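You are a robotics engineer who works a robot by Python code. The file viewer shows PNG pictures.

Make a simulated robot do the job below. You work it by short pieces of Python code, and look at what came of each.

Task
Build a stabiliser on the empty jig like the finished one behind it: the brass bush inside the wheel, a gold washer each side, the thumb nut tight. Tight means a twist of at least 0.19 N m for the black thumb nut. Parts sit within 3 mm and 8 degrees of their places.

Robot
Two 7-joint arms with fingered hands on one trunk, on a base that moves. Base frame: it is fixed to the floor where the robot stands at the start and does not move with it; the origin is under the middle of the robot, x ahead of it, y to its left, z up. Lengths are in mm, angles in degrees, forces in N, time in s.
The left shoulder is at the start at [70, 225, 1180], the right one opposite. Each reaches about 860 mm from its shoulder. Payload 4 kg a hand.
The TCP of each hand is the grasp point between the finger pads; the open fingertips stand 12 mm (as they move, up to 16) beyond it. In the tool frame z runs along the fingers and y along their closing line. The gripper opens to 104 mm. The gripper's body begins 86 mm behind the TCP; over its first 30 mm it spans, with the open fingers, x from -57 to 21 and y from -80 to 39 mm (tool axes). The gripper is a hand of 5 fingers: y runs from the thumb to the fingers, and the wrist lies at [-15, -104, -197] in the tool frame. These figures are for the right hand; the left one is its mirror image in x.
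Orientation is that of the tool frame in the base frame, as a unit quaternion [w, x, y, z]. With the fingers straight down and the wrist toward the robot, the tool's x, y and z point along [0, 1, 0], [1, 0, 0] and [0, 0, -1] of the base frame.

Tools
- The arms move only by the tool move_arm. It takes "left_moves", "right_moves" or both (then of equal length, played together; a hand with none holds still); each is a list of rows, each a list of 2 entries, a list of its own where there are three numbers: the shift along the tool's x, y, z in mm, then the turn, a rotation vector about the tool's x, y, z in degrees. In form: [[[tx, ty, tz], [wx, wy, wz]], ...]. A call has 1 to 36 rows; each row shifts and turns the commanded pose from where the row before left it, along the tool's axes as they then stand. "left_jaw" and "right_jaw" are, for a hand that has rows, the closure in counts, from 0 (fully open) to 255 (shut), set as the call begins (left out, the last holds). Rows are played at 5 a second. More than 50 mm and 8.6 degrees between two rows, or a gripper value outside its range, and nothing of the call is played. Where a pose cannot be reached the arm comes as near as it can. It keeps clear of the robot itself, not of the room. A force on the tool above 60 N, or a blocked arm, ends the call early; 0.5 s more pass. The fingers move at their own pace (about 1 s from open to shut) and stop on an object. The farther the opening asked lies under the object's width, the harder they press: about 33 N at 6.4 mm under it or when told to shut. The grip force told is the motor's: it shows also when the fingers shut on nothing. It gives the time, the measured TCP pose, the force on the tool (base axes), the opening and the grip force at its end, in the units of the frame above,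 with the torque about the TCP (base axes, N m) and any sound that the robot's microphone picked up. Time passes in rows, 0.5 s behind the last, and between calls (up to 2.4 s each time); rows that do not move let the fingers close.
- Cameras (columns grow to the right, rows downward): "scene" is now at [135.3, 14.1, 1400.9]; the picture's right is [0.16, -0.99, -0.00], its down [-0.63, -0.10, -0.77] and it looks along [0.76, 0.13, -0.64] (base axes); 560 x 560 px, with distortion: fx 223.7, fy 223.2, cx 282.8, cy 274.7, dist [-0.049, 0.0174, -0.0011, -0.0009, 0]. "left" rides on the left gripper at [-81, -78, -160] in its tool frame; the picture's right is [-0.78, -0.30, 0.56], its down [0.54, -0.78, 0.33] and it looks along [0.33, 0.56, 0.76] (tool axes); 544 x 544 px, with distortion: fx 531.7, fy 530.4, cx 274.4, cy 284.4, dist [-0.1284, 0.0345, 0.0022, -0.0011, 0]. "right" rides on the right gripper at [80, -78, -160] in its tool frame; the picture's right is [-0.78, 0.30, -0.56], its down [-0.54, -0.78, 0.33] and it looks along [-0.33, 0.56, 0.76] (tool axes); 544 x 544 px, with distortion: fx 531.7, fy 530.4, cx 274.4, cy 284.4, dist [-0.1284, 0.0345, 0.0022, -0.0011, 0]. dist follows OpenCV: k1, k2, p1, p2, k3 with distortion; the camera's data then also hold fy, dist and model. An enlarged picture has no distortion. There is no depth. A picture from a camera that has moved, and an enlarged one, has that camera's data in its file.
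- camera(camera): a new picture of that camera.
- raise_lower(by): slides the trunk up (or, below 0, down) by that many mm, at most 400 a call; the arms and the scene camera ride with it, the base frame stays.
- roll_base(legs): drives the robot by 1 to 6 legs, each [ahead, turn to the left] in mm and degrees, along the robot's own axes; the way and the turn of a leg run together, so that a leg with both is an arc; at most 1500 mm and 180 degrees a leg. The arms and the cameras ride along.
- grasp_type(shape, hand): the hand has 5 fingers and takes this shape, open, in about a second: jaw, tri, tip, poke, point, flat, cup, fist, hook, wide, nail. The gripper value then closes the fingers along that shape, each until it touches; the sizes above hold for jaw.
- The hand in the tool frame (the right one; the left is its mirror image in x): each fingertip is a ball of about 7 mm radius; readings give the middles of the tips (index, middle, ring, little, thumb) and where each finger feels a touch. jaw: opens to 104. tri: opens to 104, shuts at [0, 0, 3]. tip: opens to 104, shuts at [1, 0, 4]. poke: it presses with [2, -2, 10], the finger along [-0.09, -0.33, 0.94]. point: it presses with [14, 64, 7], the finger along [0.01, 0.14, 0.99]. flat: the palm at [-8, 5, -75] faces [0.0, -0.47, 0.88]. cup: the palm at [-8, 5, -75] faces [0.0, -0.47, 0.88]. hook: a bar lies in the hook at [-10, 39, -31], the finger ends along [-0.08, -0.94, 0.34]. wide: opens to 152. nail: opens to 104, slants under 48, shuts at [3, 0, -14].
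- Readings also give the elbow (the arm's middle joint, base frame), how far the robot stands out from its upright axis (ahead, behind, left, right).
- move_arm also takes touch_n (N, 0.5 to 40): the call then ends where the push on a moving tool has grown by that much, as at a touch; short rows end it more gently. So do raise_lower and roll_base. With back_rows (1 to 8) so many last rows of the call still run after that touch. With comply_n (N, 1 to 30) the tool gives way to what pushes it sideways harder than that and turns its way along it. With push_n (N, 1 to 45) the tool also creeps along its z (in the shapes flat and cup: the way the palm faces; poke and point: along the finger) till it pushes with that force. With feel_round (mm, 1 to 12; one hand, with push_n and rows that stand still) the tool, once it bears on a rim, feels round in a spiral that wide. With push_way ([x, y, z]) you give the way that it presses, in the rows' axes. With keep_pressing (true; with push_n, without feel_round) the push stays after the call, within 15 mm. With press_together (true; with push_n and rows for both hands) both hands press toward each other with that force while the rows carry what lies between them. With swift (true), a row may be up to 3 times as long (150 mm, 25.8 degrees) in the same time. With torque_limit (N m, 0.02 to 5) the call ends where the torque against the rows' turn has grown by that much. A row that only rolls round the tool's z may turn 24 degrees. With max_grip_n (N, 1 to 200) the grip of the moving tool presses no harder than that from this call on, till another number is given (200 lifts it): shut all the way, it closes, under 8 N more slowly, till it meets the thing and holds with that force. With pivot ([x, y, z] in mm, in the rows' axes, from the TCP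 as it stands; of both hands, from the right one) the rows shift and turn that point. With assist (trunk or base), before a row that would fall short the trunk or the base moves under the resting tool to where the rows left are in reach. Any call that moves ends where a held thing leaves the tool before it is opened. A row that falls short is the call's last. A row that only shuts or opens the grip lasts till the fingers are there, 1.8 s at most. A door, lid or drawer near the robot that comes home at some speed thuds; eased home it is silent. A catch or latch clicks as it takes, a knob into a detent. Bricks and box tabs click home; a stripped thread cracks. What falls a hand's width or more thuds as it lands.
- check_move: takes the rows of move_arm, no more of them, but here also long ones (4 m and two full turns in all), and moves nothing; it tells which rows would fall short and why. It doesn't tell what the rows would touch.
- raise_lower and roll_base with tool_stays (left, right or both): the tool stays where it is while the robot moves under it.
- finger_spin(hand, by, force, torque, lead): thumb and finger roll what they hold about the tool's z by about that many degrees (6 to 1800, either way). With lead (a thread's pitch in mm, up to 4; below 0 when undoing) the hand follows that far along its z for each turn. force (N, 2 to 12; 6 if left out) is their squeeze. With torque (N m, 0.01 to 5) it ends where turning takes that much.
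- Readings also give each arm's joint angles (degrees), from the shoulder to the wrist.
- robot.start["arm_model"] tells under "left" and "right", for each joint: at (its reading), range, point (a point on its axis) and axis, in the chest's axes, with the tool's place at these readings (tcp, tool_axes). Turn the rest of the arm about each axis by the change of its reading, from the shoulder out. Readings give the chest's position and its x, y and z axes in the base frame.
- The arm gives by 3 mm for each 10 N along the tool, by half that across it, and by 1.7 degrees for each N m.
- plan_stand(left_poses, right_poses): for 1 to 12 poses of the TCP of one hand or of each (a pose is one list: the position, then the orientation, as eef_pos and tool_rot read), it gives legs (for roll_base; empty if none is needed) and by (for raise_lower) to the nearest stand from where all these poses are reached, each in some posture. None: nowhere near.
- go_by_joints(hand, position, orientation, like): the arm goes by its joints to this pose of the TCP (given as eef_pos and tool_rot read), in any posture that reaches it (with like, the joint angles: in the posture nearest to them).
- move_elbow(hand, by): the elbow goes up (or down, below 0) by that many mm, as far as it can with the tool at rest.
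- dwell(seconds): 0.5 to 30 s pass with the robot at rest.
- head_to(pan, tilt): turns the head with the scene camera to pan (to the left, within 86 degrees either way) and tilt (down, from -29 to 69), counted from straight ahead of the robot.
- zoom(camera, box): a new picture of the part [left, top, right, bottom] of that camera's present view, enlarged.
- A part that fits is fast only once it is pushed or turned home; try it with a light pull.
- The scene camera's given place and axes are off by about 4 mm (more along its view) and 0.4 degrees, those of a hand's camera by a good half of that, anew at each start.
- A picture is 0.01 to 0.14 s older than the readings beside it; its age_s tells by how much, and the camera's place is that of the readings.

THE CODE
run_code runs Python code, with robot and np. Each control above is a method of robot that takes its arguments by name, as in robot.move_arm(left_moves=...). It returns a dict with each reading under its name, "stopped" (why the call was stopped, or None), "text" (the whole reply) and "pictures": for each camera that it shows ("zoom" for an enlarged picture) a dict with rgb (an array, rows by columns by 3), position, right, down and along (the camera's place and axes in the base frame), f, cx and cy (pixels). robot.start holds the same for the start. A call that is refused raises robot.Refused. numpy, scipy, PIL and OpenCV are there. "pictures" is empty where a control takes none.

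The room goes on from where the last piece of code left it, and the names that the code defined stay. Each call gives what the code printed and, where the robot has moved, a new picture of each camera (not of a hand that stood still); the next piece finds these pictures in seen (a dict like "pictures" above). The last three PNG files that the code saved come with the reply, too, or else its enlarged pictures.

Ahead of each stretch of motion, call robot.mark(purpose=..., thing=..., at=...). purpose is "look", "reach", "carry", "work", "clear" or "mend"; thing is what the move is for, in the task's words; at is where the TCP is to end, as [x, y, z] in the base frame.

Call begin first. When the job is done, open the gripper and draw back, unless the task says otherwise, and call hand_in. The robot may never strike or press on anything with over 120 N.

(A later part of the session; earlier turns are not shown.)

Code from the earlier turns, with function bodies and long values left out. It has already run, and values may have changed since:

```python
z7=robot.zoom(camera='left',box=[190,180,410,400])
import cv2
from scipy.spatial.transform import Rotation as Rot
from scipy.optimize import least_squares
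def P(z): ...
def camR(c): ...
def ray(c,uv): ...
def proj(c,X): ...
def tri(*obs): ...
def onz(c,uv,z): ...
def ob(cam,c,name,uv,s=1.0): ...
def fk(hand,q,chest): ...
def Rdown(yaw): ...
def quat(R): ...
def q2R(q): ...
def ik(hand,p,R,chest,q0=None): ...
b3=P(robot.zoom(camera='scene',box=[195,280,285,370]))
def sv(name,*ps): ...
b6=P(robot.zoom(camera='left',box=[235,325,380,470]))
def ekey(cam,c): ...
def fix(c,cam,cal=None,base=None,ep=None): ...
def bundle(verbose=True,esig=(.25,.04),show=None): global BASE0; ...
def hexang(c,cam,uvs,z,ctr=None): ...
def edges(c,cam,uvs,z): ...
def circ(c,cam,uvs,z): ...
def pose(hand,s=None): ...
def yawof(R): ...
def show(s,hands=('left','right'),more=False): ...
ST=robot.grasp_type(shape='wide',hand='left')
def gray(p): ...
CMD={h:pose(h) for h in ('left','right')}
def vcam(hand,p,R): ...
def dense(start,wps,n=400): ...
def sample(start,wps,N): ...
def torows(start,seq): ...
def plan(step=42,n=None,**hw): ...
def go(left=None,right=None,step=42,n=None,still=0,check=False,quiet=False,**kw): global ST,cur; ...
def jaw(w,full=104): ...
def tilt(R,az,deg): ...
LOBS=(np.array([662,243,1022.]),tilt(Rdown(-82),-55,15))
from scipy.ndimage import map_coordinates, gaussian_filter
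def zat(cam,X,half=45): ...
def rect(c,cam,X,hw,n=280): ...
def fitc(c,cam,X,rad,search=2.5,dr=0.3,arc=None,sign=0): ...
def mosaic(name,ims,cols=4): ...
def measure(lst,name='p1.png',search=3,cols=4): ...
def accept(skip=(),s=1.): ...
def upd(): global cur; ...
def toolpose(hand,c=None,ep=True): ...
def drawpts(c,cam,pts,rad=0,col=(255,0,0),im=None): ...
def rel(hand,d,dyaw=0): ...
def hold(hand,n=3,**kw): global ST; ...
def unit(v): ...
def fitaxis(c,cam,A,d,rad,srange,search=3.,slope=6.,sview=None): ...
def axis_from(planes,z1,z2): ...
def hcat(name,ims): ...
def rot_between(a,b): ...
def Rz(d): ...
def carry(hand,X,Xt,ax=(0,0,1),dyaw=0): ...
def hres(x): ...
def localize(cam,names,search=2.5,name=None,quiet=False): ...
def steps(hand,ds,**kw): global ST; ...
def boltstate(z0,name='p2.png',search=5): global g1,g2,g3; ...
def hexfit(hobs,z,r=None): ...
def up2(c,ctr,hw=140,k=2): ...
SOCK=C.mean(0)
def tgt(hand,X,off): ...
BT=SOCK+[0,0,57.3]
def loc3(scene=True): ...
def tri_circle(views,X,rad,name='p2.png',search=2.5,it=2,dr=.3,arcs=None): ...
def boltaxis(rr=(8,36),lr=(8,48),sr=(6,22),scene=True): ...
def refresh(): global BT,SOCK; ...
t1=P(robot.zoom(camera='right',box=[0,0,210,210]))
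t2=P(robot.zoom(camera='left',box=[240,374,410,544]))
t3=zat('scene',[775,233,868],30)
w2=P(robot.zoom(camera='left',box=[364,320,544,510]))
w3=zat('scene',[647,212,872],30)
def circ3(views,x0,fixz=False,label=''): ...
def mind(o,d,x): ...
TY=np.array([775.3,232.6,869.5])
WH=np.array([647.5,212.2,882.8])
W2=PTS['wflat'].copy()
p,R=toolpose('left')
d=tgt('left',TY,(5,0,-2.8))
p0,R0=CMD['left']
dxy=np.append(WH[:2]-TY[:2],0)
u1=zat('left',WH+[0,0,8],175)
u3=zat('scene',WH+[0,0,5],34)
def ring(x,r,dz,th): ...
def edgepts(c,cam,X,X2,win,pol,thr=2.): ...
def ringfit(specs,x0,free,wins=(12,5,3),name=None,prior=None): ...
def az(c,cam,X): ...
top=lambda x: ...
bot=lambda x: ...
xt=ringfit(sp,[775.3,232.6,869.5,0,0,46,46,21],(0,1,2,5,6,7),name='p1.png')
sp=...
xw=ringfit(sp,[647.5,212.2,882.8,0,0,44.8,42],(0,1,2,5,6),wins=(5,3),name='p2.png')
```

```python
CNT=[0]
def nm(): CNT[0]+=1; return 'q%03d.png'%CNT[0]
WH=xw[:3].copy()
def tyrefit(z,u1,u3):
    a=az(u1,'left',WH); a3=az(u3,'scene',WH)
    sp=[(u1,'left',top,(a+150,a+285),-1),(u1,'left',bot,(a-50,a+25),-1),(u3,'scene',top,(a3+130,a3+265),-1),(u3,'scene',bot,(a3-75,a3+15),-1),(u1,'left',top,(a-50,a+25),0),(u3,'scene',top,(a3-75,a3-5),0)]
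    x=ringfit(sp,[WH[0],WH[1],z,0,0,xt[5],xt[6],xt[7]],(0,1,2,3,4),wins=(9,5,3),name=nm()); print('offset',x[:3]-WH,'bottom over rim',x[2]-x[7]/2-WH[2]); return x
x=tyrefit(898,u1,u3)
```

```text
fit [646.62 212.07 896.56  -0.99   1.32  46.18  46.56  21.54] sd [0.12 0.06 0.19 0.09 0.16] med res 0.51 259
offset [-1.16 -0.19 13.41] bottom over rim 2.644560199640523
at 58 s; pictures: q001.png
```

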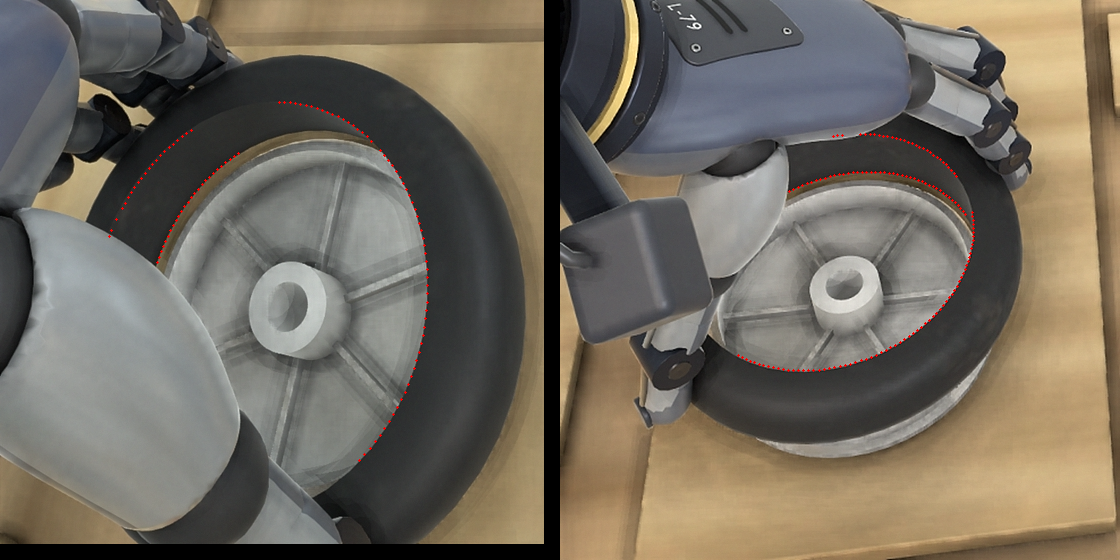

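```python
ax=unit([np.radians(x[3]),np.radians(x[4]),1])
T=carry('left',x[:3],[WH[0],WH[1],x[2]-1.0],ax)
p0,R0=CMD['left']
seq=sample(CMD['left'],[T],2)+[(T[0]-[0,0,z],T[1]) for z in (1.5,3.5,6,9,12,15,18,21,23,25)]
robot.mark(purpose='work',thing='tyre',at=(T[0]-[0,0,24]).tolist())
ST=robot.move_arm(left_moves=torows(CMD['left'],seq),touch_n=12); show(ST,('left',))
CMD['left']=(pose('left')[0],T[1]) if ST['stopped'] else seq[-1]
upd(); u1=zat('left',WH+[0,0,0],175); u3=zat('scene',WH+[0,0,0],34); sv(nm(),u1,u3)
```

```text
t 60.2 stopped None
left [646.2 206.4 873.3] yaw -35.07 zaxis [-0.84  1.11] F [0.4, 0.5, 2.3] T [0.01, -0.03, 0.0] w 113.8 gf 25.2
  > left_touch: [[-7.0, 58.7, -10.6], [11.6, 58.4, 1.1], [25.6, 54.8, 1.5], -, [-2.2, -61.8, -10.0]]
  > left joints allow a turn about the tool's z of: [200.0, -130.0]
at 60 s; pictures: scene, left, q002.png
```

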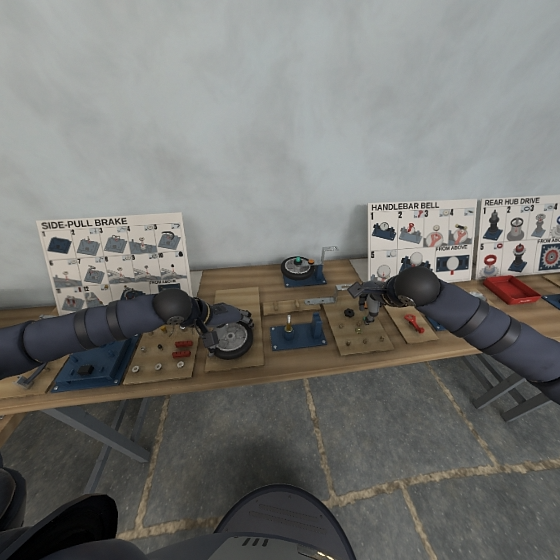

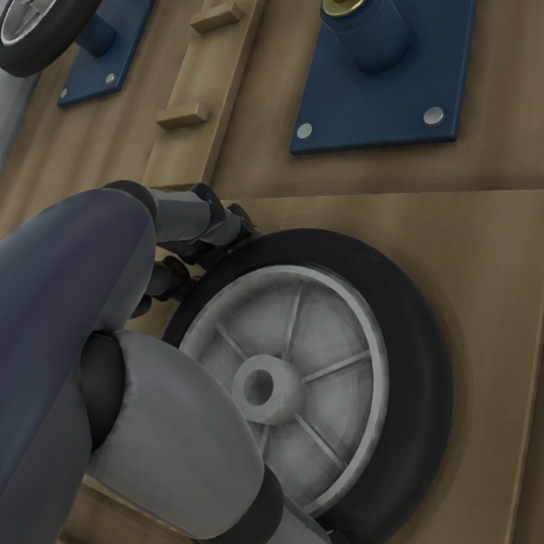

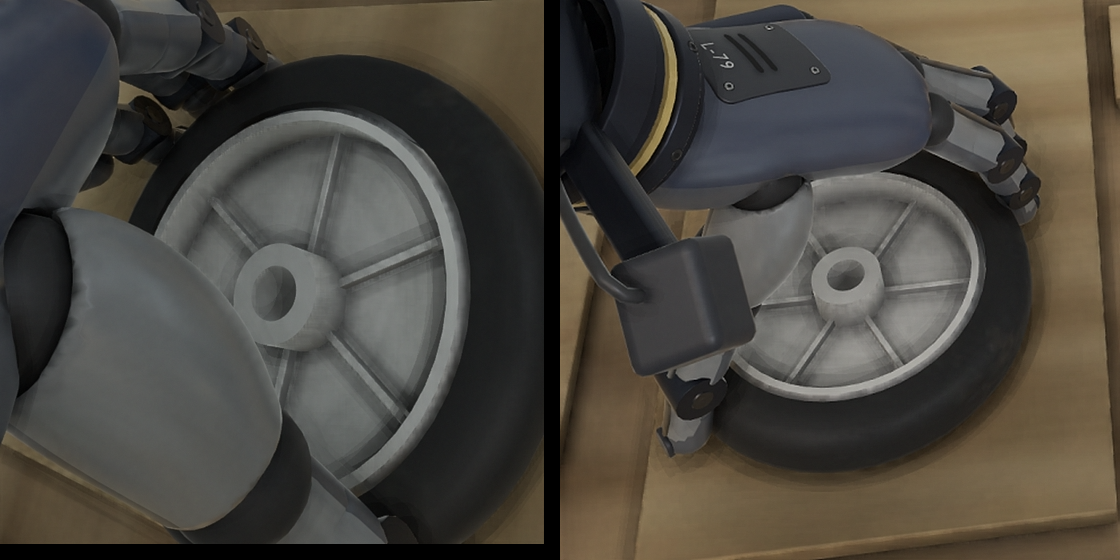

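```python
pz=CMD['left'][0].copy()
hold('left',6,push_n=22); print(ST['left_fingertips'])
upd(); u1=zat('left',WH+[0,0,0],175); u3=zat('scene',WH+[0,0,0],34); sv(nm(),u1,u3)
```

```text
t 61.7 stopped None
left [646.3 208.  872.7] yaw -35.07 zaxis [-0.33  1.12] F [-2.0, 4.5, 21.2] T [0.09, 0.17, -0.09] w 113.3 gf 24.9
  > left_mean force: [-2.65, 3.67, 17.84]
  > left_touch: [[-6.5, 58.3, -11.3], [10.4, 59.9, 0.8], [25.0, 55.7, -1.2], -, [-3.5, -59.9, -9.8]]
  > right_mean force: [-0.05, -0.13, 0.25]
  > left joints allow a turn about the tool's z of: [200.0, -130.0]
  > heard: snap
[[-5.2, 64.6, -2.0], [10.5, 65.6, 1.1], [28.3, 61.1, -0.1], [43.2, 56.9, -19.4], [-2.5, -67.3, -0.5]]
at 62 s; pictures: scene, q003.png
```

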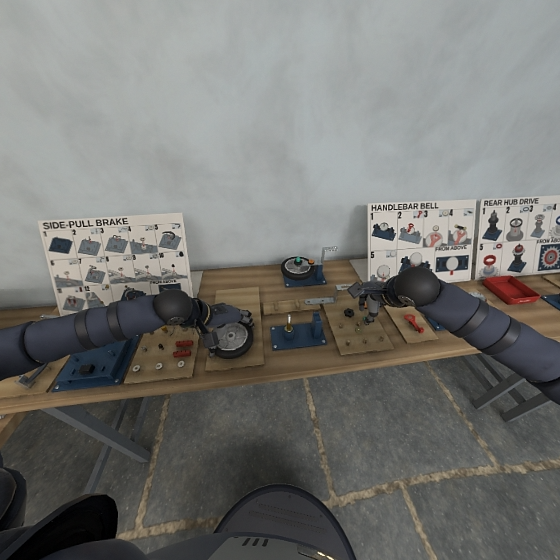

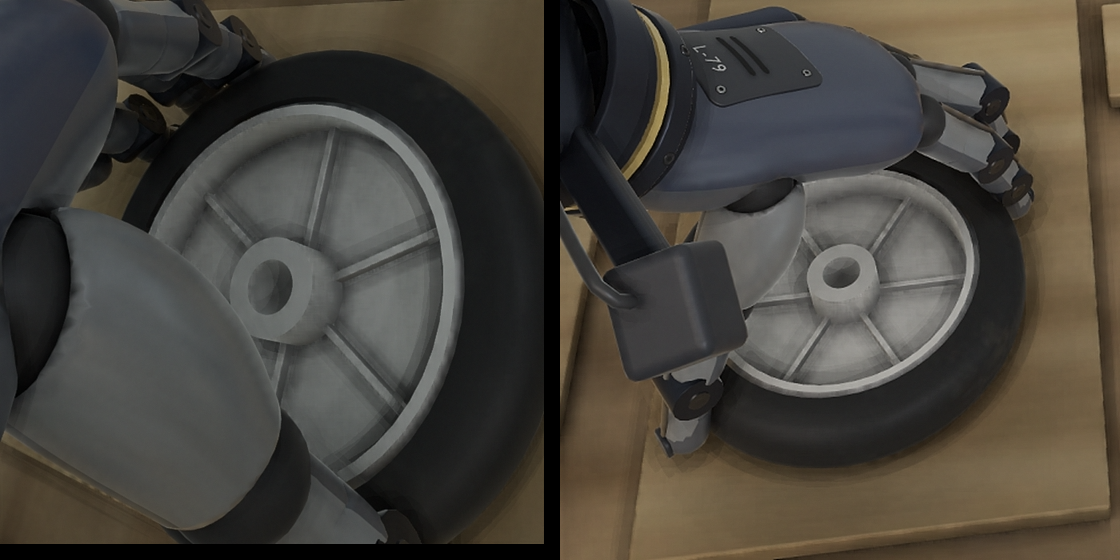

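```python
CMD['left']=(np.array([646.3,207.3,872.7]),T[1])
robot.mark(purpose='carry',thing='wheel',at=[690,55,907])
steps('left',[[0,0,4],[0,0,8],[0,0,10]])
upd(); localize('left',['jriv1','jriv2','mriv1']); localize('scene',['jriv1','jriv2','brb'])
p,R=toolpose('left'); print(p)
u1=zat('left',p+[0,0,8],175); u3=zat('scene',p+[0,0,0],34)
def wheelfit(X,u1,u3,wins=(12,6,3),tl=(0,0)):
    a=az(u1,'left',X); a3=az(u3,'scene',X)
    sp=[(u1,'left',lambda x:(44.75,0),(a-55,a+30),-1),(u1,'left',lambda x:(42.0,0),(a+140,a+320),1),(u1,'left',lambda x:(6.3,1.05),(a-180,a+180),1),
        (u3,'scene',lambda x:(44.75,0),(a3-75,a3+10),-1),(u3,'scene',lambda x:(42.0,0),(a3+130,a3+290),1),(u3,'scene',lambda x:(6.3,1.05),(a3-180,a3+180),1)]
    return ringfit(sp,[*X,*tl],(0,1,2,3,4),wins=wins,name=nm())
Xh,ims=tri_circle([(u1,'left'),(u3,'scene')],[WH[0],WH[1],p[2]+12],6.3,search=5)
x=wheelfit(Xh-[0,0,1.05],u1,u3,wins=(6,3))
```

```text
t 62.9 stopped None
left [646.6 205.3 882.2] yaw -35.07 zaxis [-0.84  1.11] F [-0.2, -0.1, -1.6] T [-0.01, 0.0, -0.02] w 112.9 gf 25.0
  > left_touch: [[-6.1, 59.6, -10.9], [10.9, 61.1, 0.7], [26.6, 55.6, -1.0], -, [-3.2, -59.6, -7.6]]
  > left joints allow a turn about the tool's z of: [200.0, -130.0]
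left epoch [-0.25  0.64  0.13  0.04  0.01  0.01] res px {'jriv1': 0.5, 'jriv2': 0.3, 'mriv1': 0.8}
scene epoch [ 0.01 -0.08  0.06 -0.01 -0.   -0.  ] res px {'jriv1': 0.2, 'jriv2': 0.4, 'brb': 0.4}
[647.44 206.75 881.55]
circle [649.13 208.98 893.28] miss [0.05 0.05] r 6.32
fit [649.35 209.08 891.95  -0.87  -0.76] sd [0.07 0.03 0.11 0.09 0.14] med res 0.24 579
at 63 s; pictures: scene, left, q004.png
```

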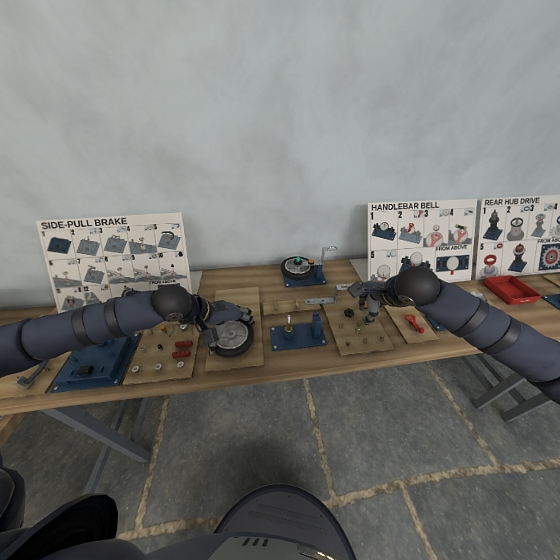

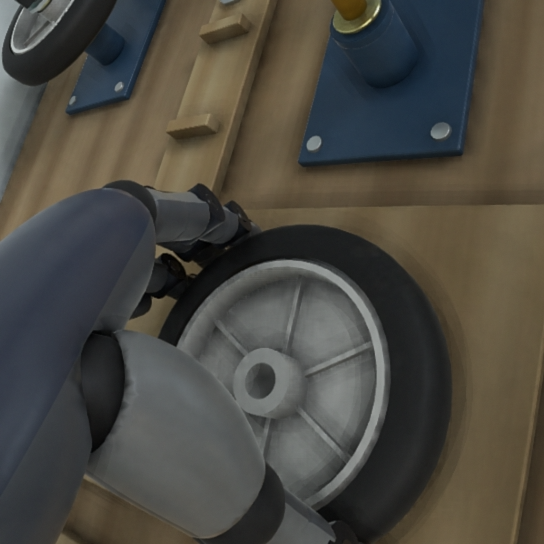

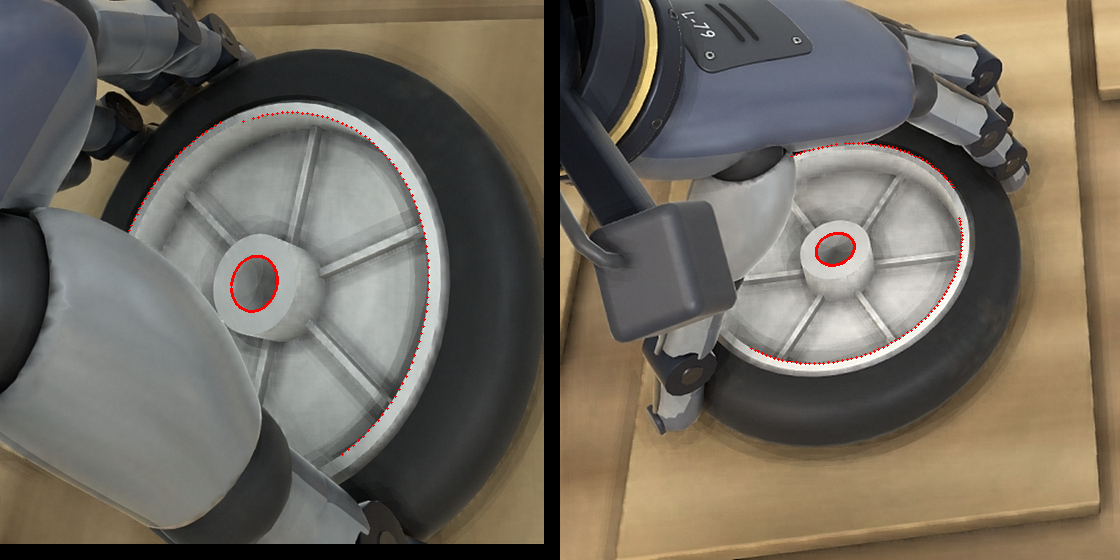

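```python
CMD['left']=(np.array([647.2,206.3,881.8]),CMD['left'][1]); p0,R0=CMD['left']
ax=unit([np.radians(x[3]),np.radians(x[4]),1])
T=carry('left',x[:3],BT+[0,0,31],ax,dyaw=8)
go(left=[(p0+[4,-14,48],R0),(p0+[16,-55,93],R0),(T[0]+[-5,18,9],T[1]),T],step=36,still=2)
upd(); localize('scene',['jriv2','jriv3','brb']); p,R=pose('left')
u1=zat('left',p+[0,0,8],175); u3=zat('scene',p+[0,0,-15],40); sv(nm(),u1,u3)
```

```text
t 65.0 stopped None
left [689.1  56.4 970.4] yaw -27.33 zaxis [-1.83  0.36] F [0.5, -0.2, -0.9] T [-0.01, -0.01, -0.02] w 113.2 gf 25.3
  > left_mean force: [0.41, -0.13, -1.52]
  > left_touch: [[-7.1, 59.7, -11.5], [11.6, 61.5, 1.8], [26.0, 56.3, 0.4], -, [-3.3, -59.9, -8.2]]
  > right_mean force: [-0.13, 0.35, 0.09]
  > left joints allow a turn about the tool's z of: [200.0, -130.0]
scene epoch [-0.02 -0.14  0.1  -0.01 -0.01 -0.01] res px {'jriv2': 0.6, 'jriv3': 0.7, 'brb': 1.6}
at 65 s; pictures: scene, left, q005.png
```

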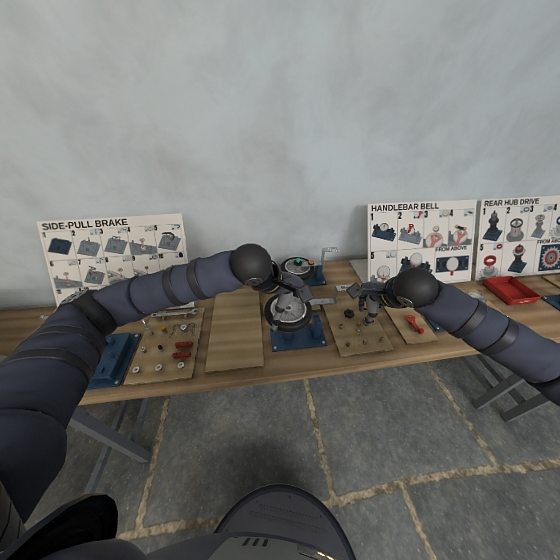

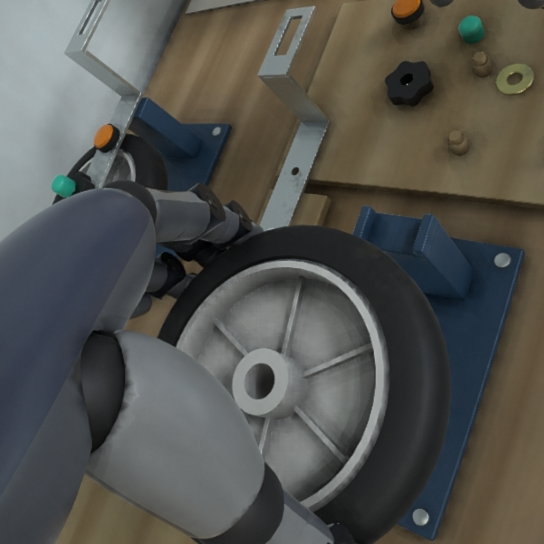

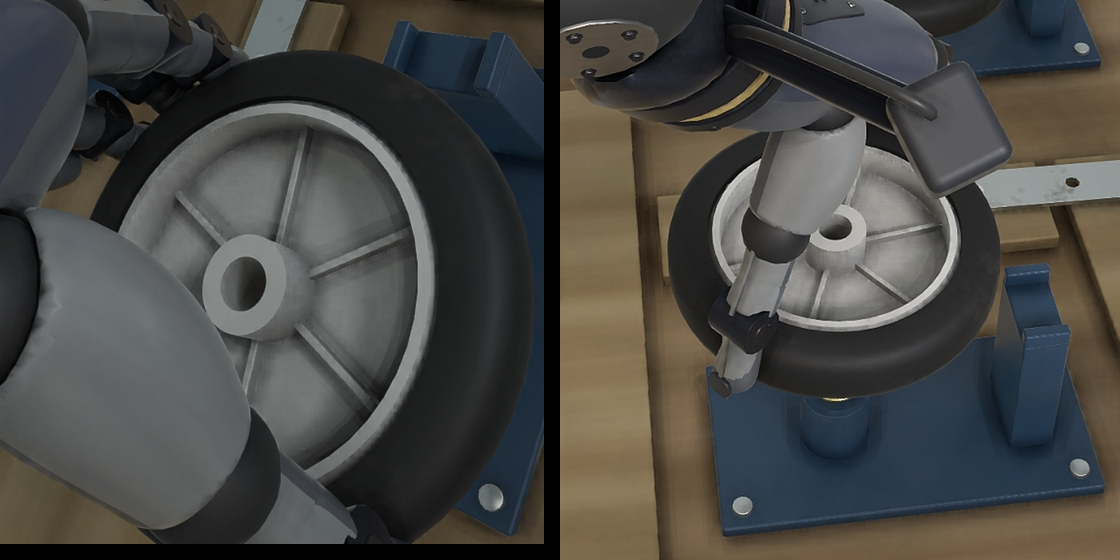

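```python
localize('left',['jriv2','jriv3','nut','wflat','brs','mriv2','peg1'],name=nm()); localize('scene',['jriv2','jriv3','brs','mriv2'])
pL,RL=toolpose('left'); print(pL)
def wheelfit(X,u1,u3,wins=(12,6,3),tl=(0,0)):
    a=az(u1,'left',X); a3=az(u3,'scene',X)
    sp=[(u1,'left',lambda x:(44.75,0),(a-55,a+30),-1),(u1,'left',lambda x:(42.0,0),(a+140,a+320),1),(u1,'left',lambda x:(6.3,1.05),(a-180,a+180),1),
        (u3,'scene',lambda x:(42.0,0),(a3+170,a3+290),1),(u3,'scene',lambda x:(6.3,1.05),(a3-180,a3+20),1)]
    return ringfit(sp,[*X,*tl],(0,1,2,3,4),wins=wins,name=nm())
Y,rr,im=fitc(u1,'left',BT+[0,0,pL[2]+11.7-BT[2]],6.3,4); print(Y-BT,rr)
x=wheelfit(Y-[0,0,1.05],u1,u3,wins=(6,4,3)); print(x[:3]-BT, 'in tool',RL.T@(x[:3]-pL))
```

```text
left epoch [ 0.66  0.39  0.56  0.01 -0.03 -0.  ] res px {'jriv2': 0.9, 'jriv3': 0.4, 'nut': 0.6, 'wflat': 2.5, 'brs': 0.4, 'mriv2': 0.2, 'peg1': 3.9}
scene epoch [-0.06 -0.14  0.15 -0.01  0.01 -0.  ] res px {'jriv2': 0.5, 'jriv3': 0.4, 'brs': 0.3, 'mriv2': 0.5}
[690.37  57.13 969.83]
[-0.65  1.72 35.08] 6.268053915306908
fit [692.7   60.18 979.57  -0.56  -0.81] sd [0.09 0.03 0.13 0.11 0.17] med res 0.26 448
[-0.1   1.92 33.12] in tool [ 3.71  0.41 -9.78]
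at 65 s; pictures: q006.png, q007.png
```

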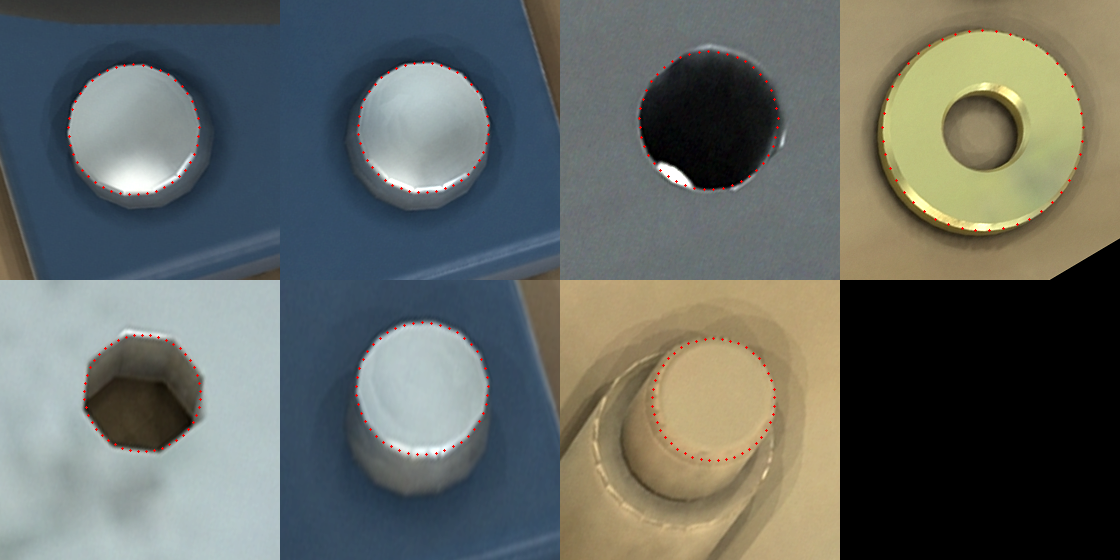

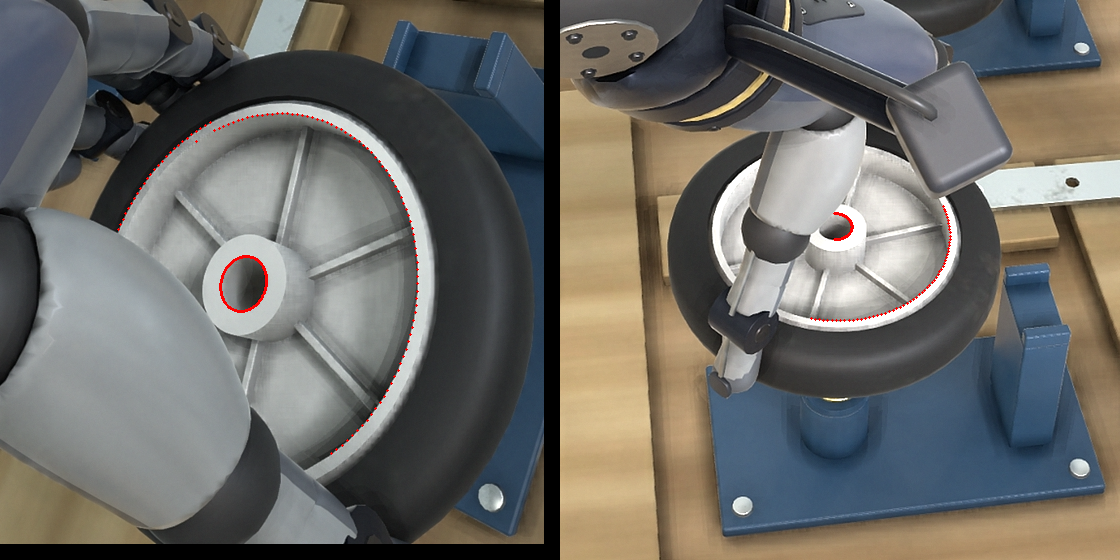

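```python
ax=unit([np.radians(x[3]*.7),np.radians(x[4]*.7),1])
T=carry('left',x[:3]-25*ax,[BT[0],BT[1],x[2]-25-5],ax)
seq=sample(CMD['left'],[T],2)+[(T[0]-[0,0,z],T[1]) for z in (2,4,7,12,17,22,25.5,27.5)]
ST=robot.move_arm(left_moves=torows(CMD['left'],seq)+[[[0,0,0],[0,0,0]]],touch_n=3); show(ST,('left',))
CMD['left']=(pose('left')[0],T[1]) if ST['stopped'] else seq[-1]
upd(); localize('left',['jriv2','jriv3','nut','brs','mriv2']); localize('scene',['jriv2','jriv3','brs','mriv2'])
pL,RL=toolpose('left'); Xp=pL+RL@np.array([3.71,.41,-9.78]); print(Xp-BT)
u1=zat('left',Xp,175); u3=zat('scene',Xp-[0,0,10],40); x=wheelfit(Xp,u1,u3,wins=(5,3)); print(x[:3]-BT, 'in tool',RL.T@(x[:3]-pL))
sv(nm(),zat('left',Xp,45),zat('scene',Xp,12))
```

```text
t 68.3 stopped None
left [688.7  53.7 936.9] yaw -26.83 zaxis [-2.08 -0.34] F [-0.2, 0.1, -1.4] T [0.01, 0.03, -0.03] w 112.9 gf 25.7
  > left_touch: [[-6.8, 59.5, -11.2], [11.6, 61.4, 0.2], [26.2, 56.1, 0.4], -, [-4.2, -60.6, -7.4]]
  > left joints allow a turn about the tool's z of: [200.0, -130.0]
left epoch [-0.69  1.09  0.15  0.04  0.14  0.05] res px {'jriv2': 1.0, 'jriv3': 0.3, 'nut': 1.0, 'brs': 0.1, 'mriv2': 1.3}
scene epoch [-0.05 -0.12  0.12 -0.01  0.01 -0.01] res px {'jriv2': 0.5, 'jriv3': 0.3, 'brs': 0.4, 'mriv2': 0.3}
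[ 1.23 -0.4  -0.44]
fit [693.75  57.81 945.94   0.41   0.75] sd [0.09 0.03 0.14 0.12 0.17] med res 0.28 443
[ 0.95 -0.45 -0.51] in tool [ 3.55  0.19 -9.7 ]
at 68 s; pictures: scene, left, q008.png, q009.png
```

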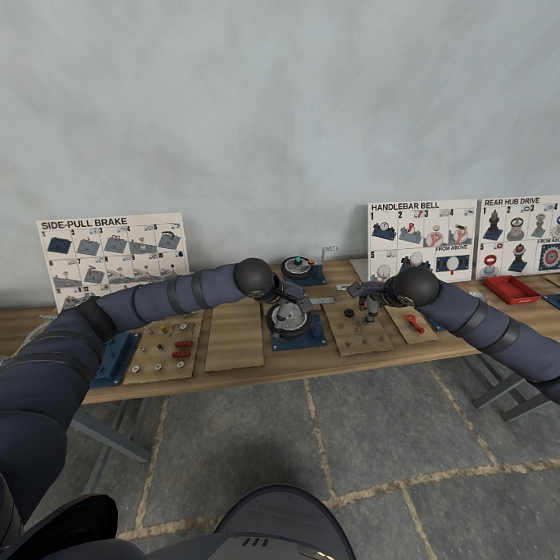

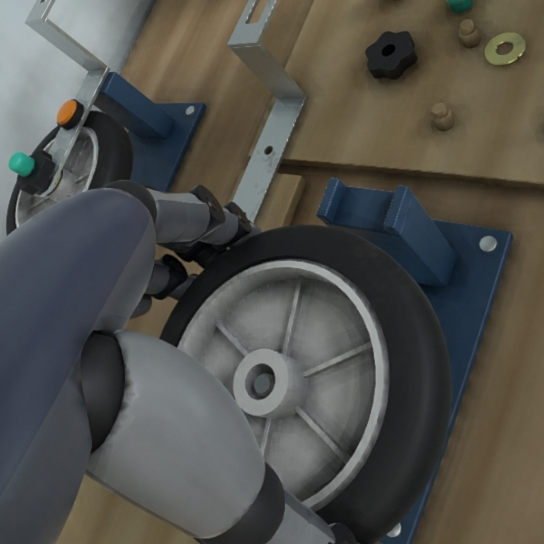

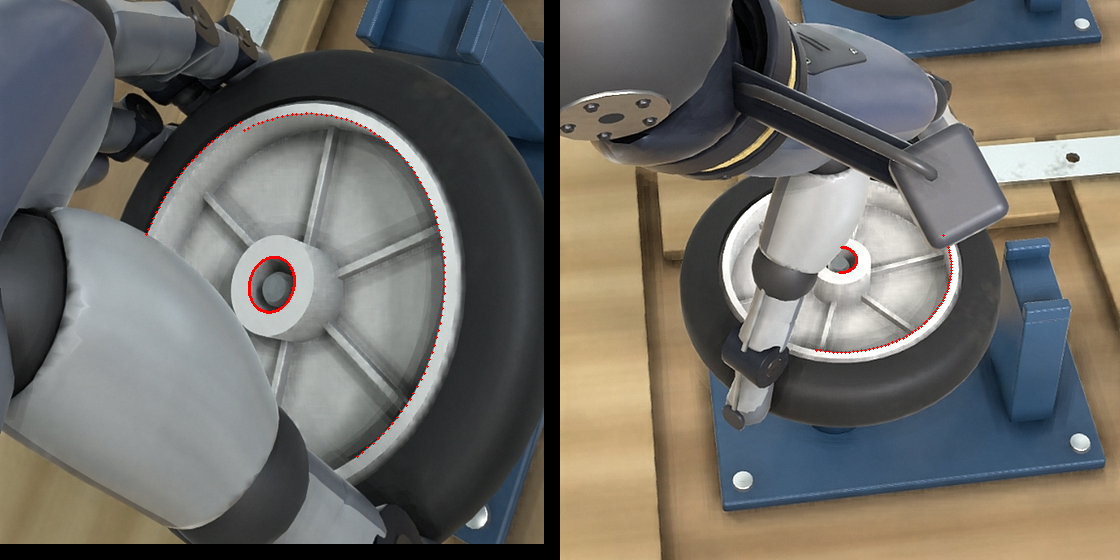

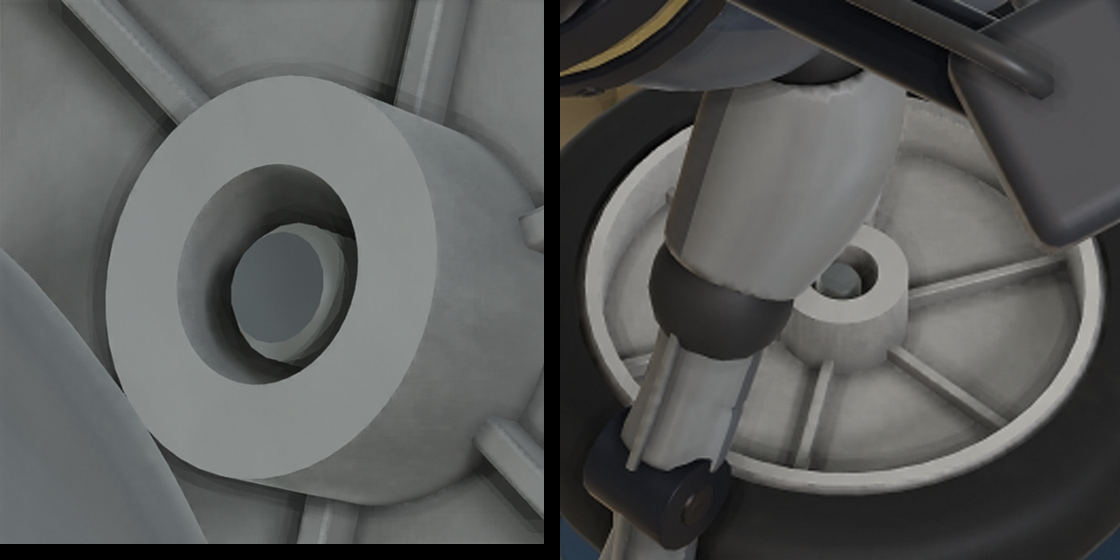

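```python
c=zat('left',Xp,45)
Y1,r1_,i1=fitc(c,'left',x[:3]+[0,0,1.05],6.3,1.5); Y2,r2_,i2=fitc(c,'left',BT,3.2,1.5,dr=.1); Y3,r3_,i3=fitc(c,'left',x[:3]+[0,0,1.05],11.1,1.5)
print(Y1-BT,r1_,Y2-BT,r2_,Y3-BT,r3_); mosaic(nm(),[i1,i2,i3],3)
a=az(u1,'left',Xp)
sp=[(u1,'left',lambda x:(44.75,0),(a-55,a+30),-1),(u1,'left',lambda x:(42.0,0),(a+140,a+320),1),(c,'left',lambda x:(6.3,1.05),(a-180,a+180),1)]
x2=ringfit(sp,x,(0,1,2,3,4),wins=(4,3)); print(x2[:3]-BT)
```

```text
[ 0.87 -0.36  0.54] 6.271133685886709 [ 0.09 -0.07  0.  ] 3.1803393903576183 [ 0.84 -0.4   0.54] 11.483940598814971
fit [693.39  57.77 946.36   0.75   1.08] sd [0.08 0.03 0.12 0.1  0.12] med res 0.20 295
[ 0.59 -0.49 -0.09]
at 68 s; pictures: q010.png
```

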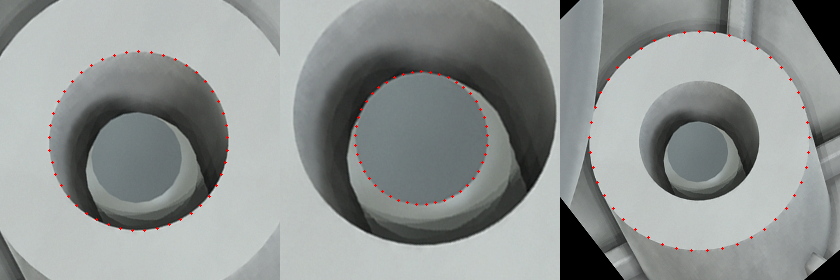

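```python
steps('left',[[-.55,.65,0],[0,0,-.7],[0,0,-.8],[0,0,-1],[0,0,-1.5],[0,0,-2.5]]+[[0,0,-4]]*5+[[0,0,-2],[0,0,-1.5],[0,0,-1.5],[0,0,-1]],touch_n=4)
upd(); localize('left',['jriv3','nut','brs','mriv2']); localize('scene',['jriv2','jriv3','brs','mriv2'])
pL,RL=toolpose('left'); Xp=pL+RL@np.array([3.6,.3,-9.75]); print(Xp-SOCK)
sv(nm(),zat('left',Xp,80),zat('scene',Xp,30))
```

```text
t 70.2 stopped stopped in row 7 (left hand): the force on the tool changed by as much as was asked; the commanded pose now lies on the row's line, as far along as the tool got
left [689.7  54.6 934.7] yaw -26.77 zaxis [-1.98 -0.28] F [-0.1, 1.1, 0.5] T [-0.02, -0.01, -0.02] w 113.0 gf 24.7
  > left_touch: [[-6.9, 59.9, -11.2], [10.8, 60.7, 1.5], [25.5, 55.2, -0.1], -, [-2.9, -59.4, -7.8]]
  > left joints allow a turn about the tool's z of: [200.0, -130.0]
  > stopped in row 7 (left hand): the force on the tool changed by as much as was asked; the commanded pose now lies on the row's line, as far along as the tool got
left epoch [ 0.01 -0.16  0.02 -0.    0.02  0.01] res px {'jriv3': 0.7, 'nut': 1.4, 'brs': 0.4, 'mriv2': 1.0}
scene epoch [-0.01 -0.12  0.15 -0.01  0.   -0.01] res px {'jriv2': 0.6, 'jriv3': 0.4, 'brs': 0.5, 'mriv2': 0.5}
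[-0.3   0.31 54.29]
at 70 s; pictures: scene, q011.png
```

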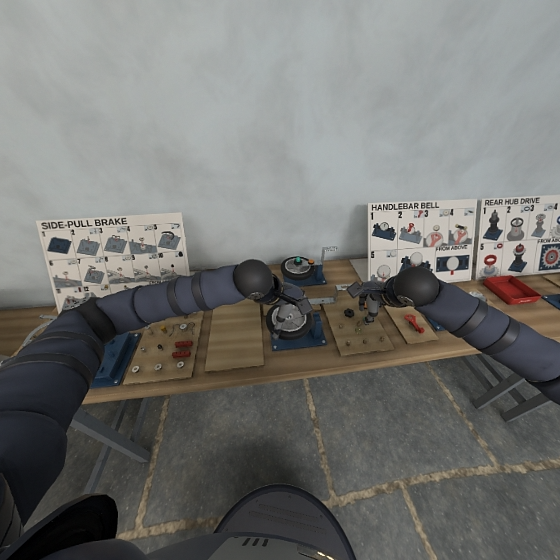

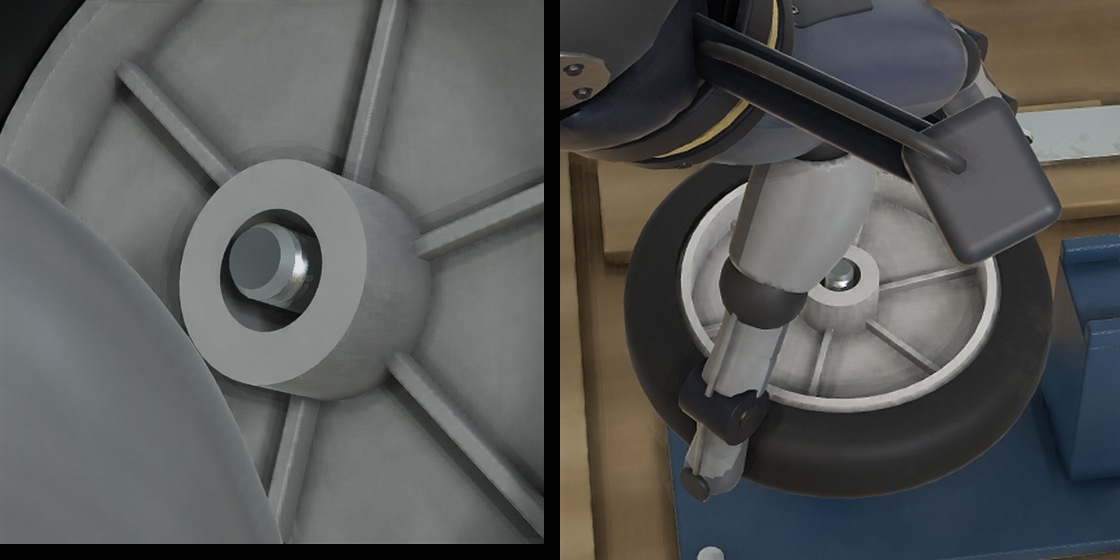

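```python
c=zat('left',Xp,45)
Y1,r1_,i1=fitc(c,'left',Xp+[0,0,1.05],6.3,1.5); Y2,r2_,i2=fitc(c,'left',BT,3.2,1.5,dr=.1); print(Y1-BT,Y2-BT)
R=CMD['left'][1]
robot.mark(purpose='work',thing='wheel',at=[690,55,908])
hold('left',3,push_n=7,feel_round=2,push_way=(R.T@np.array([0,0,-1.])).round(4).tolist())
upd(); localize('left',['jriv3','nut','brs','mriv2']); localize('scene',['jriv2','jriv3','brs','mriv2'])
pL,RL=toolpose('left'); Xp=pL+RL@np.array([3.6,.3,-9.75]); print(Xp-SOCK)
sv(nm(),zat('left',Xp,90),zat('scene',Xp,30))
```

```text
[-0.62  0.24 -1.96] [ 0.43 -0.01  0.  ]
t 80.2 stopped stopped in row 3 (left hand): it sank and bears again, or is held from two sides; the commanded pose is now the measured one
left [690.   53.  906.4] yaw -27.36 zaxis [-2.75 -0.33] F [-0.2, 1.0, 1.1] T [0.06, 0.0, -0.02] w 113.7 gf 25.1
  > left_mean force: [0.04, 0.31, 1.78]
  > left_touch: [[-6.0, 59.4, -11.8], [11.3, 60.4, 1.0], [25.4, 56.0, 0.2], -, [-2.2, -60.2, -7.7]]
  > right_mean force: [0.1, 0.08, -0.01]
  > left joints allow a turn about the tool's z of: [200.0, -130.0]
  > the left tool went since the first touch: [1.8, -1.3, -26.4]
  > stopped in row 3 (left hand): it sank and bears again, or is held from two sides; the commanded pose is now the measured one
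left epoch [ 0.84 -0.32 -0.09 -0.01 -0.   -0.  ] res px {'jriv3': 0.8, 'nut': 1.6, 'brs': 0.6, 'mriv2': 1.4}
scene epoch [-0.01 -0.09  0.14 -0.    0.   -0.01] res px {'jriv2': 0.7, 'jriv3': 0.3, 'brs': 0.5, 'mriv2': 0.5}
[ 1.66 -1.22 27.56]
at 80 s; pictures: scene, left, q012.png
```

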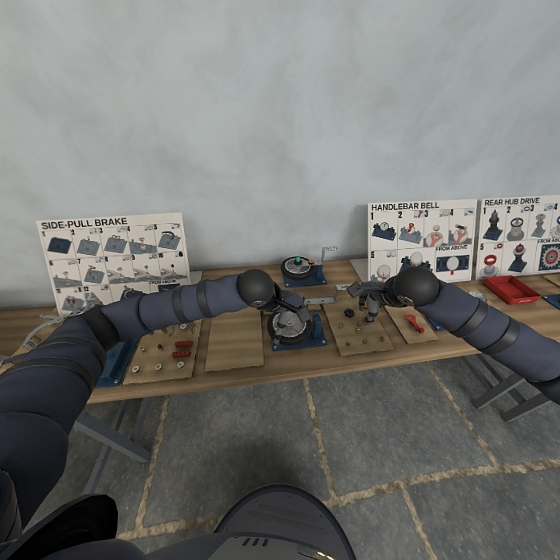

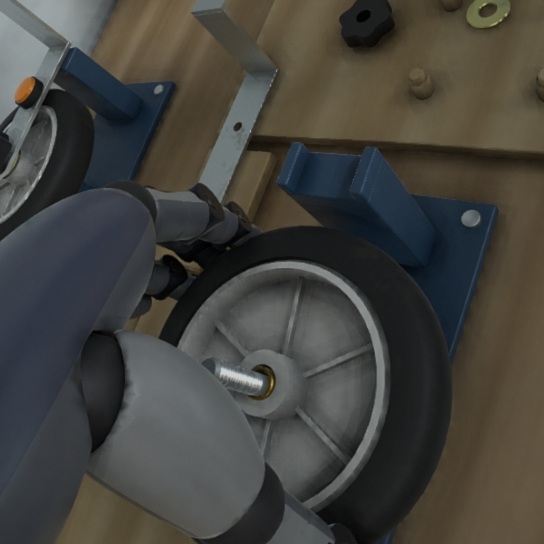

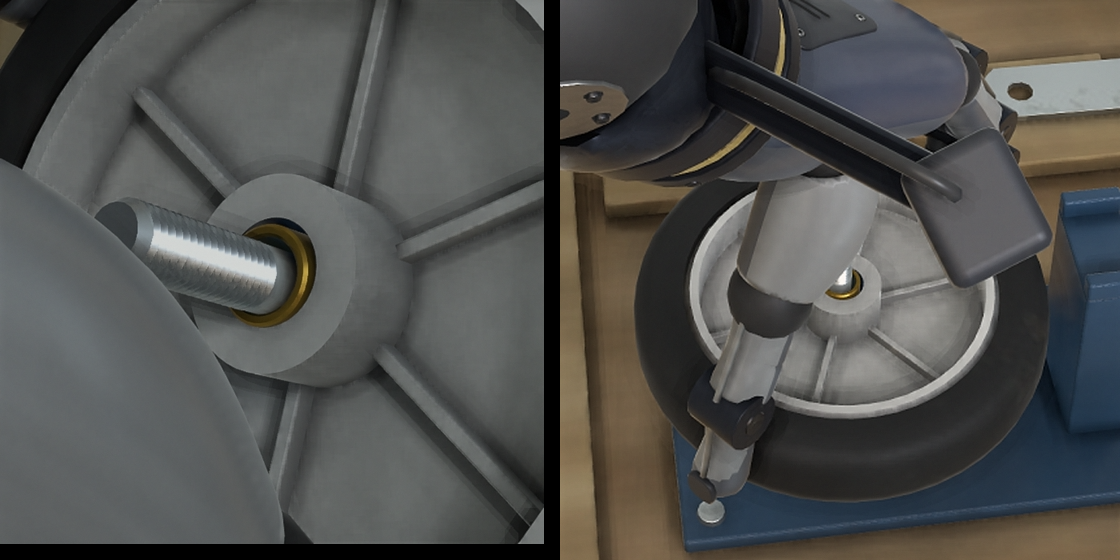

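```python
CMD['left']=(pL*0.5+pose('left')[0]*.5,RL)
robot.mark(purpose='clear',thing='wheel',at=LOBS[0].tolist())
steps('left',[[-.6,.5,0],[-.4,.3,0],[0,0,0]],left_jaw=0)
p0,R0=CMD['left']
go(left=[(p0+[0,2,40],R0),(p0+[-6,50,92],Rdown(-40)),LOBS],step=44)
robot.mark(purpose='reach',thing='gold washer',at=[W2[0],W2[1],862])
ST=robot.grasp_type(shape='nail',hand='right'); show(ST,('right',),True)
upd(); sv(nm(),zat('left',SOCK+[0,0,25],110),zat('scene',SOCK+[0,0,25],30))
```

```text
t 82.0 stopped None
left [691.7  51.7 907.5] yaw -27.36 zaxis [-2.79 -0.49] F [0.9, 0.0, -0.3] T [0.0, 0.0, 0.0] w 151.7 gf 0.0
  > left joints allow a turn about the tool's z of: [200.0, -130.0]
t 84.6 stopped None
left [ 663.6  242.5 1022.6] yaw -82.72 zaxis [  8.5  -12.38] F [-0.1, 0.3, 0.3] T [0.01, -0.03, 0.01] w 151.7 gf 0.0
  > left joints allow a turn about the tool's z of: [140.0, -190.0]
t 85.5 stopped None
right [ 742.1 -142.8  933.6] yaw 9.98 zaxis [-0.01  0.16] F [0.3, 0.3, -0.1] T [0.04, 0.0, 0.02] w 96.7 gf 0.0
  tips [[-0.2, 55.6, 3.4], [-8.3, -2.9, -48.6], [-25.4, -6.8, -54.6], [-37.1, -7.9, -62.2], [0.0, -59.1, 1.6]] q [63.3, 42.1, -65.0, 110.0, -135.1, 78.6, -128.5] elbow [478.2, -431.8, 1073.2]
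at 87 s; pictures: scene, right, left, q013.png
```

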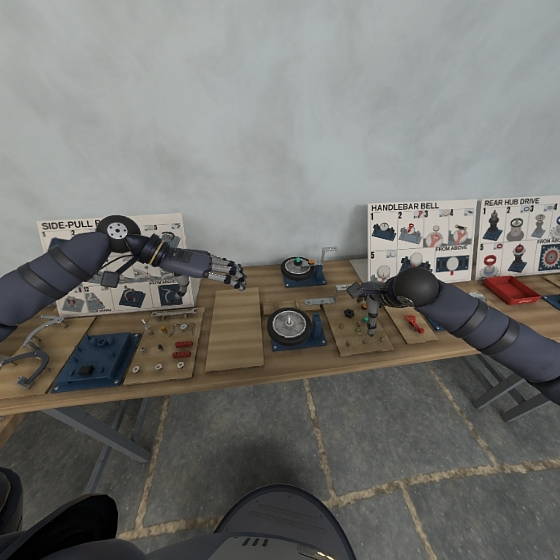

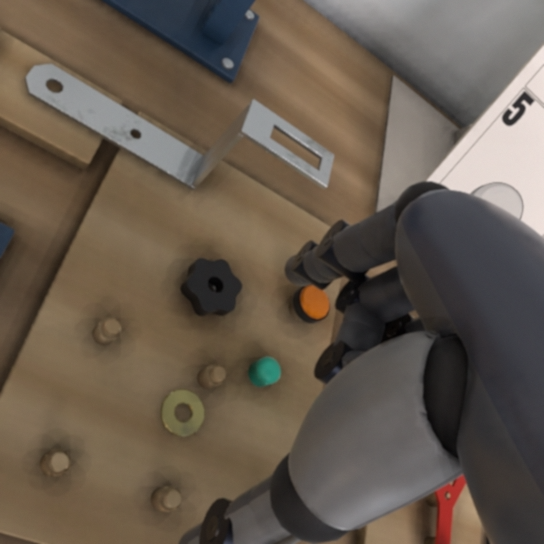

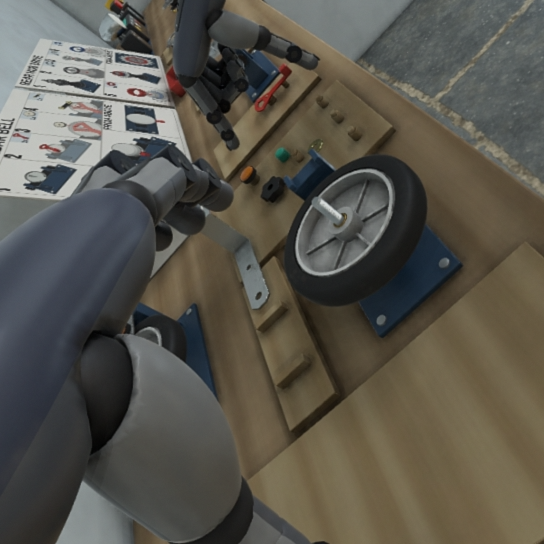

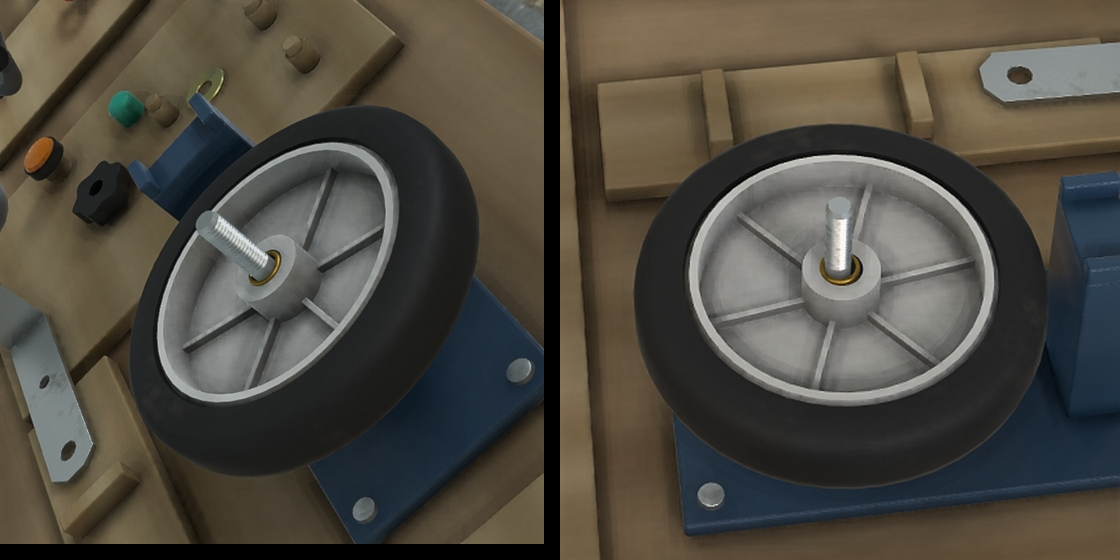

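```python
localize('left',['jriv1','jriv2','brb','nut','peg3']); localize('scene',['jriv2','jriv3','brs','mriv2','brb']); localize('right',['peg1','peg3','peg4','nut','brb','brs'])
def wheelfit2(X,views,name=True):
    sp=[]
    for c,cam in views:
        a=az(c,cam,X); sp+=[(c,cam,lambda x:(44.75,0),(a-70,a+70),-1),(c,cam,lambda x:(42.0,0),(a+100,a+260),1)]
    return ringfit(sp,[*X,0,0],(0,1,2,3,4),wins=(8,4,3),name=nm() if name else None)
xw=wheelfit2(SOCK+[0,0,28],[(zat('left',SOCK+[0,0,25],90),'left'),(zat('scene',SOCK+[0,0,25],30),'scene')],False); print('wheel',xw[:3]-SOCK,xw[3:])
Xb,ims=tri_circle([(zat('left',BT,45),'left'),(zat('scene',BT,20),'scene')],BT,3.2,dr=.1); print('bolt top',Xb-SOCK)
for y in (-50,-58,-65,40,48):
    print(y,ik('right',np.array([742,-144,862.]),Rdown(y),np.array([178,0,1180.]),ST['right_joint angles']))
go(right=[([742,-144,900],Rdown(-56)),([742,-144,860],Rdown(-56))],check=True)
```

```text
left epoch [-0.79 -0.05 -0.04  0.03  0.16  0.07] res px {'jriv1': 0.5, 'jriv2': 1.0, 'brb': 0.8, 'nut': 1.3, 'peg3': 1.0}
scene epoch [-0.03 -0.12  0.12 -0.01  0.01 -0.01] res px {'jriv2': 0.6, 'jriv3': 0.4, 'brs': 0.3, 'mriv2': 0.4, 'brb': 0.2}
right epoch [ 1.2   0.23  0.33  0.04 -0.05 -0.02] res px {'peg1': 4.3, 'peg3': 0.5, 'peg4': 2.3, 'nut': 0.8, 'brb': 1.6, 'brs': 0.9}
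fit [692.24  55.59 914.9    0.09   0.06] sd [0.07 0.13 0.12 0.07 0.06] med res 0.23 175
wheel [-0.56 -2.66 25.75] [0.09 0.06]
circle [692.19  57.7  945.3 ] miss [0.7 0.7] r 3.21
bolt top [-0.62 -0.56 56.15]
-50 (array([  94.05,   22.37, -116.99,   95.93, -119.27,   86.8 ,  -49.7 ]), np.float64(0.0002716497687823065), array([ 559.58, -334.04, 1193.12]))
-58 (array([  94.77,   19.64, -118.14,   92.55, -114.17,   88.83,  -44.11]), np.float64(0.0002664119795892577), array([ 564.18, -319.24, 1197.07]))
-65 (array([  95.11,   17.47, -118.89,   89.33, -109.72,   90.48,  -39.64]), np.float64(0.000271806619160225), array([ 567.39, -307.3 , 1199.01]))
40 (array([  86.07,   46.74, -106.18,  100.39, -111.48,   36.73, -155.65]), np.float64(0.000656695768272097), array([ 486.99, -452.09, 1158.09]))
48 (array([  90.78,   45.49, -112.6 ,   97.6 ,  -97.65,   31.27, -172.  ]), np.float64(0.003228361046654456), array([ 492.39, -447.32, 1175.77]))
12 rows every row is in reach
right fingertips at the last pose, as now bent (base frame): [[771.0, -187.0, 855.0], [733.0, -144.0, 908.0], [717.0, -151.0, 915.0], [706.0, -157.0, 922.0], [709.0, -92.0, 858.0]]
at 101 s; pictures: scene, 587_zoom.png, 588_zoom.png, 589_zoom.png
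```

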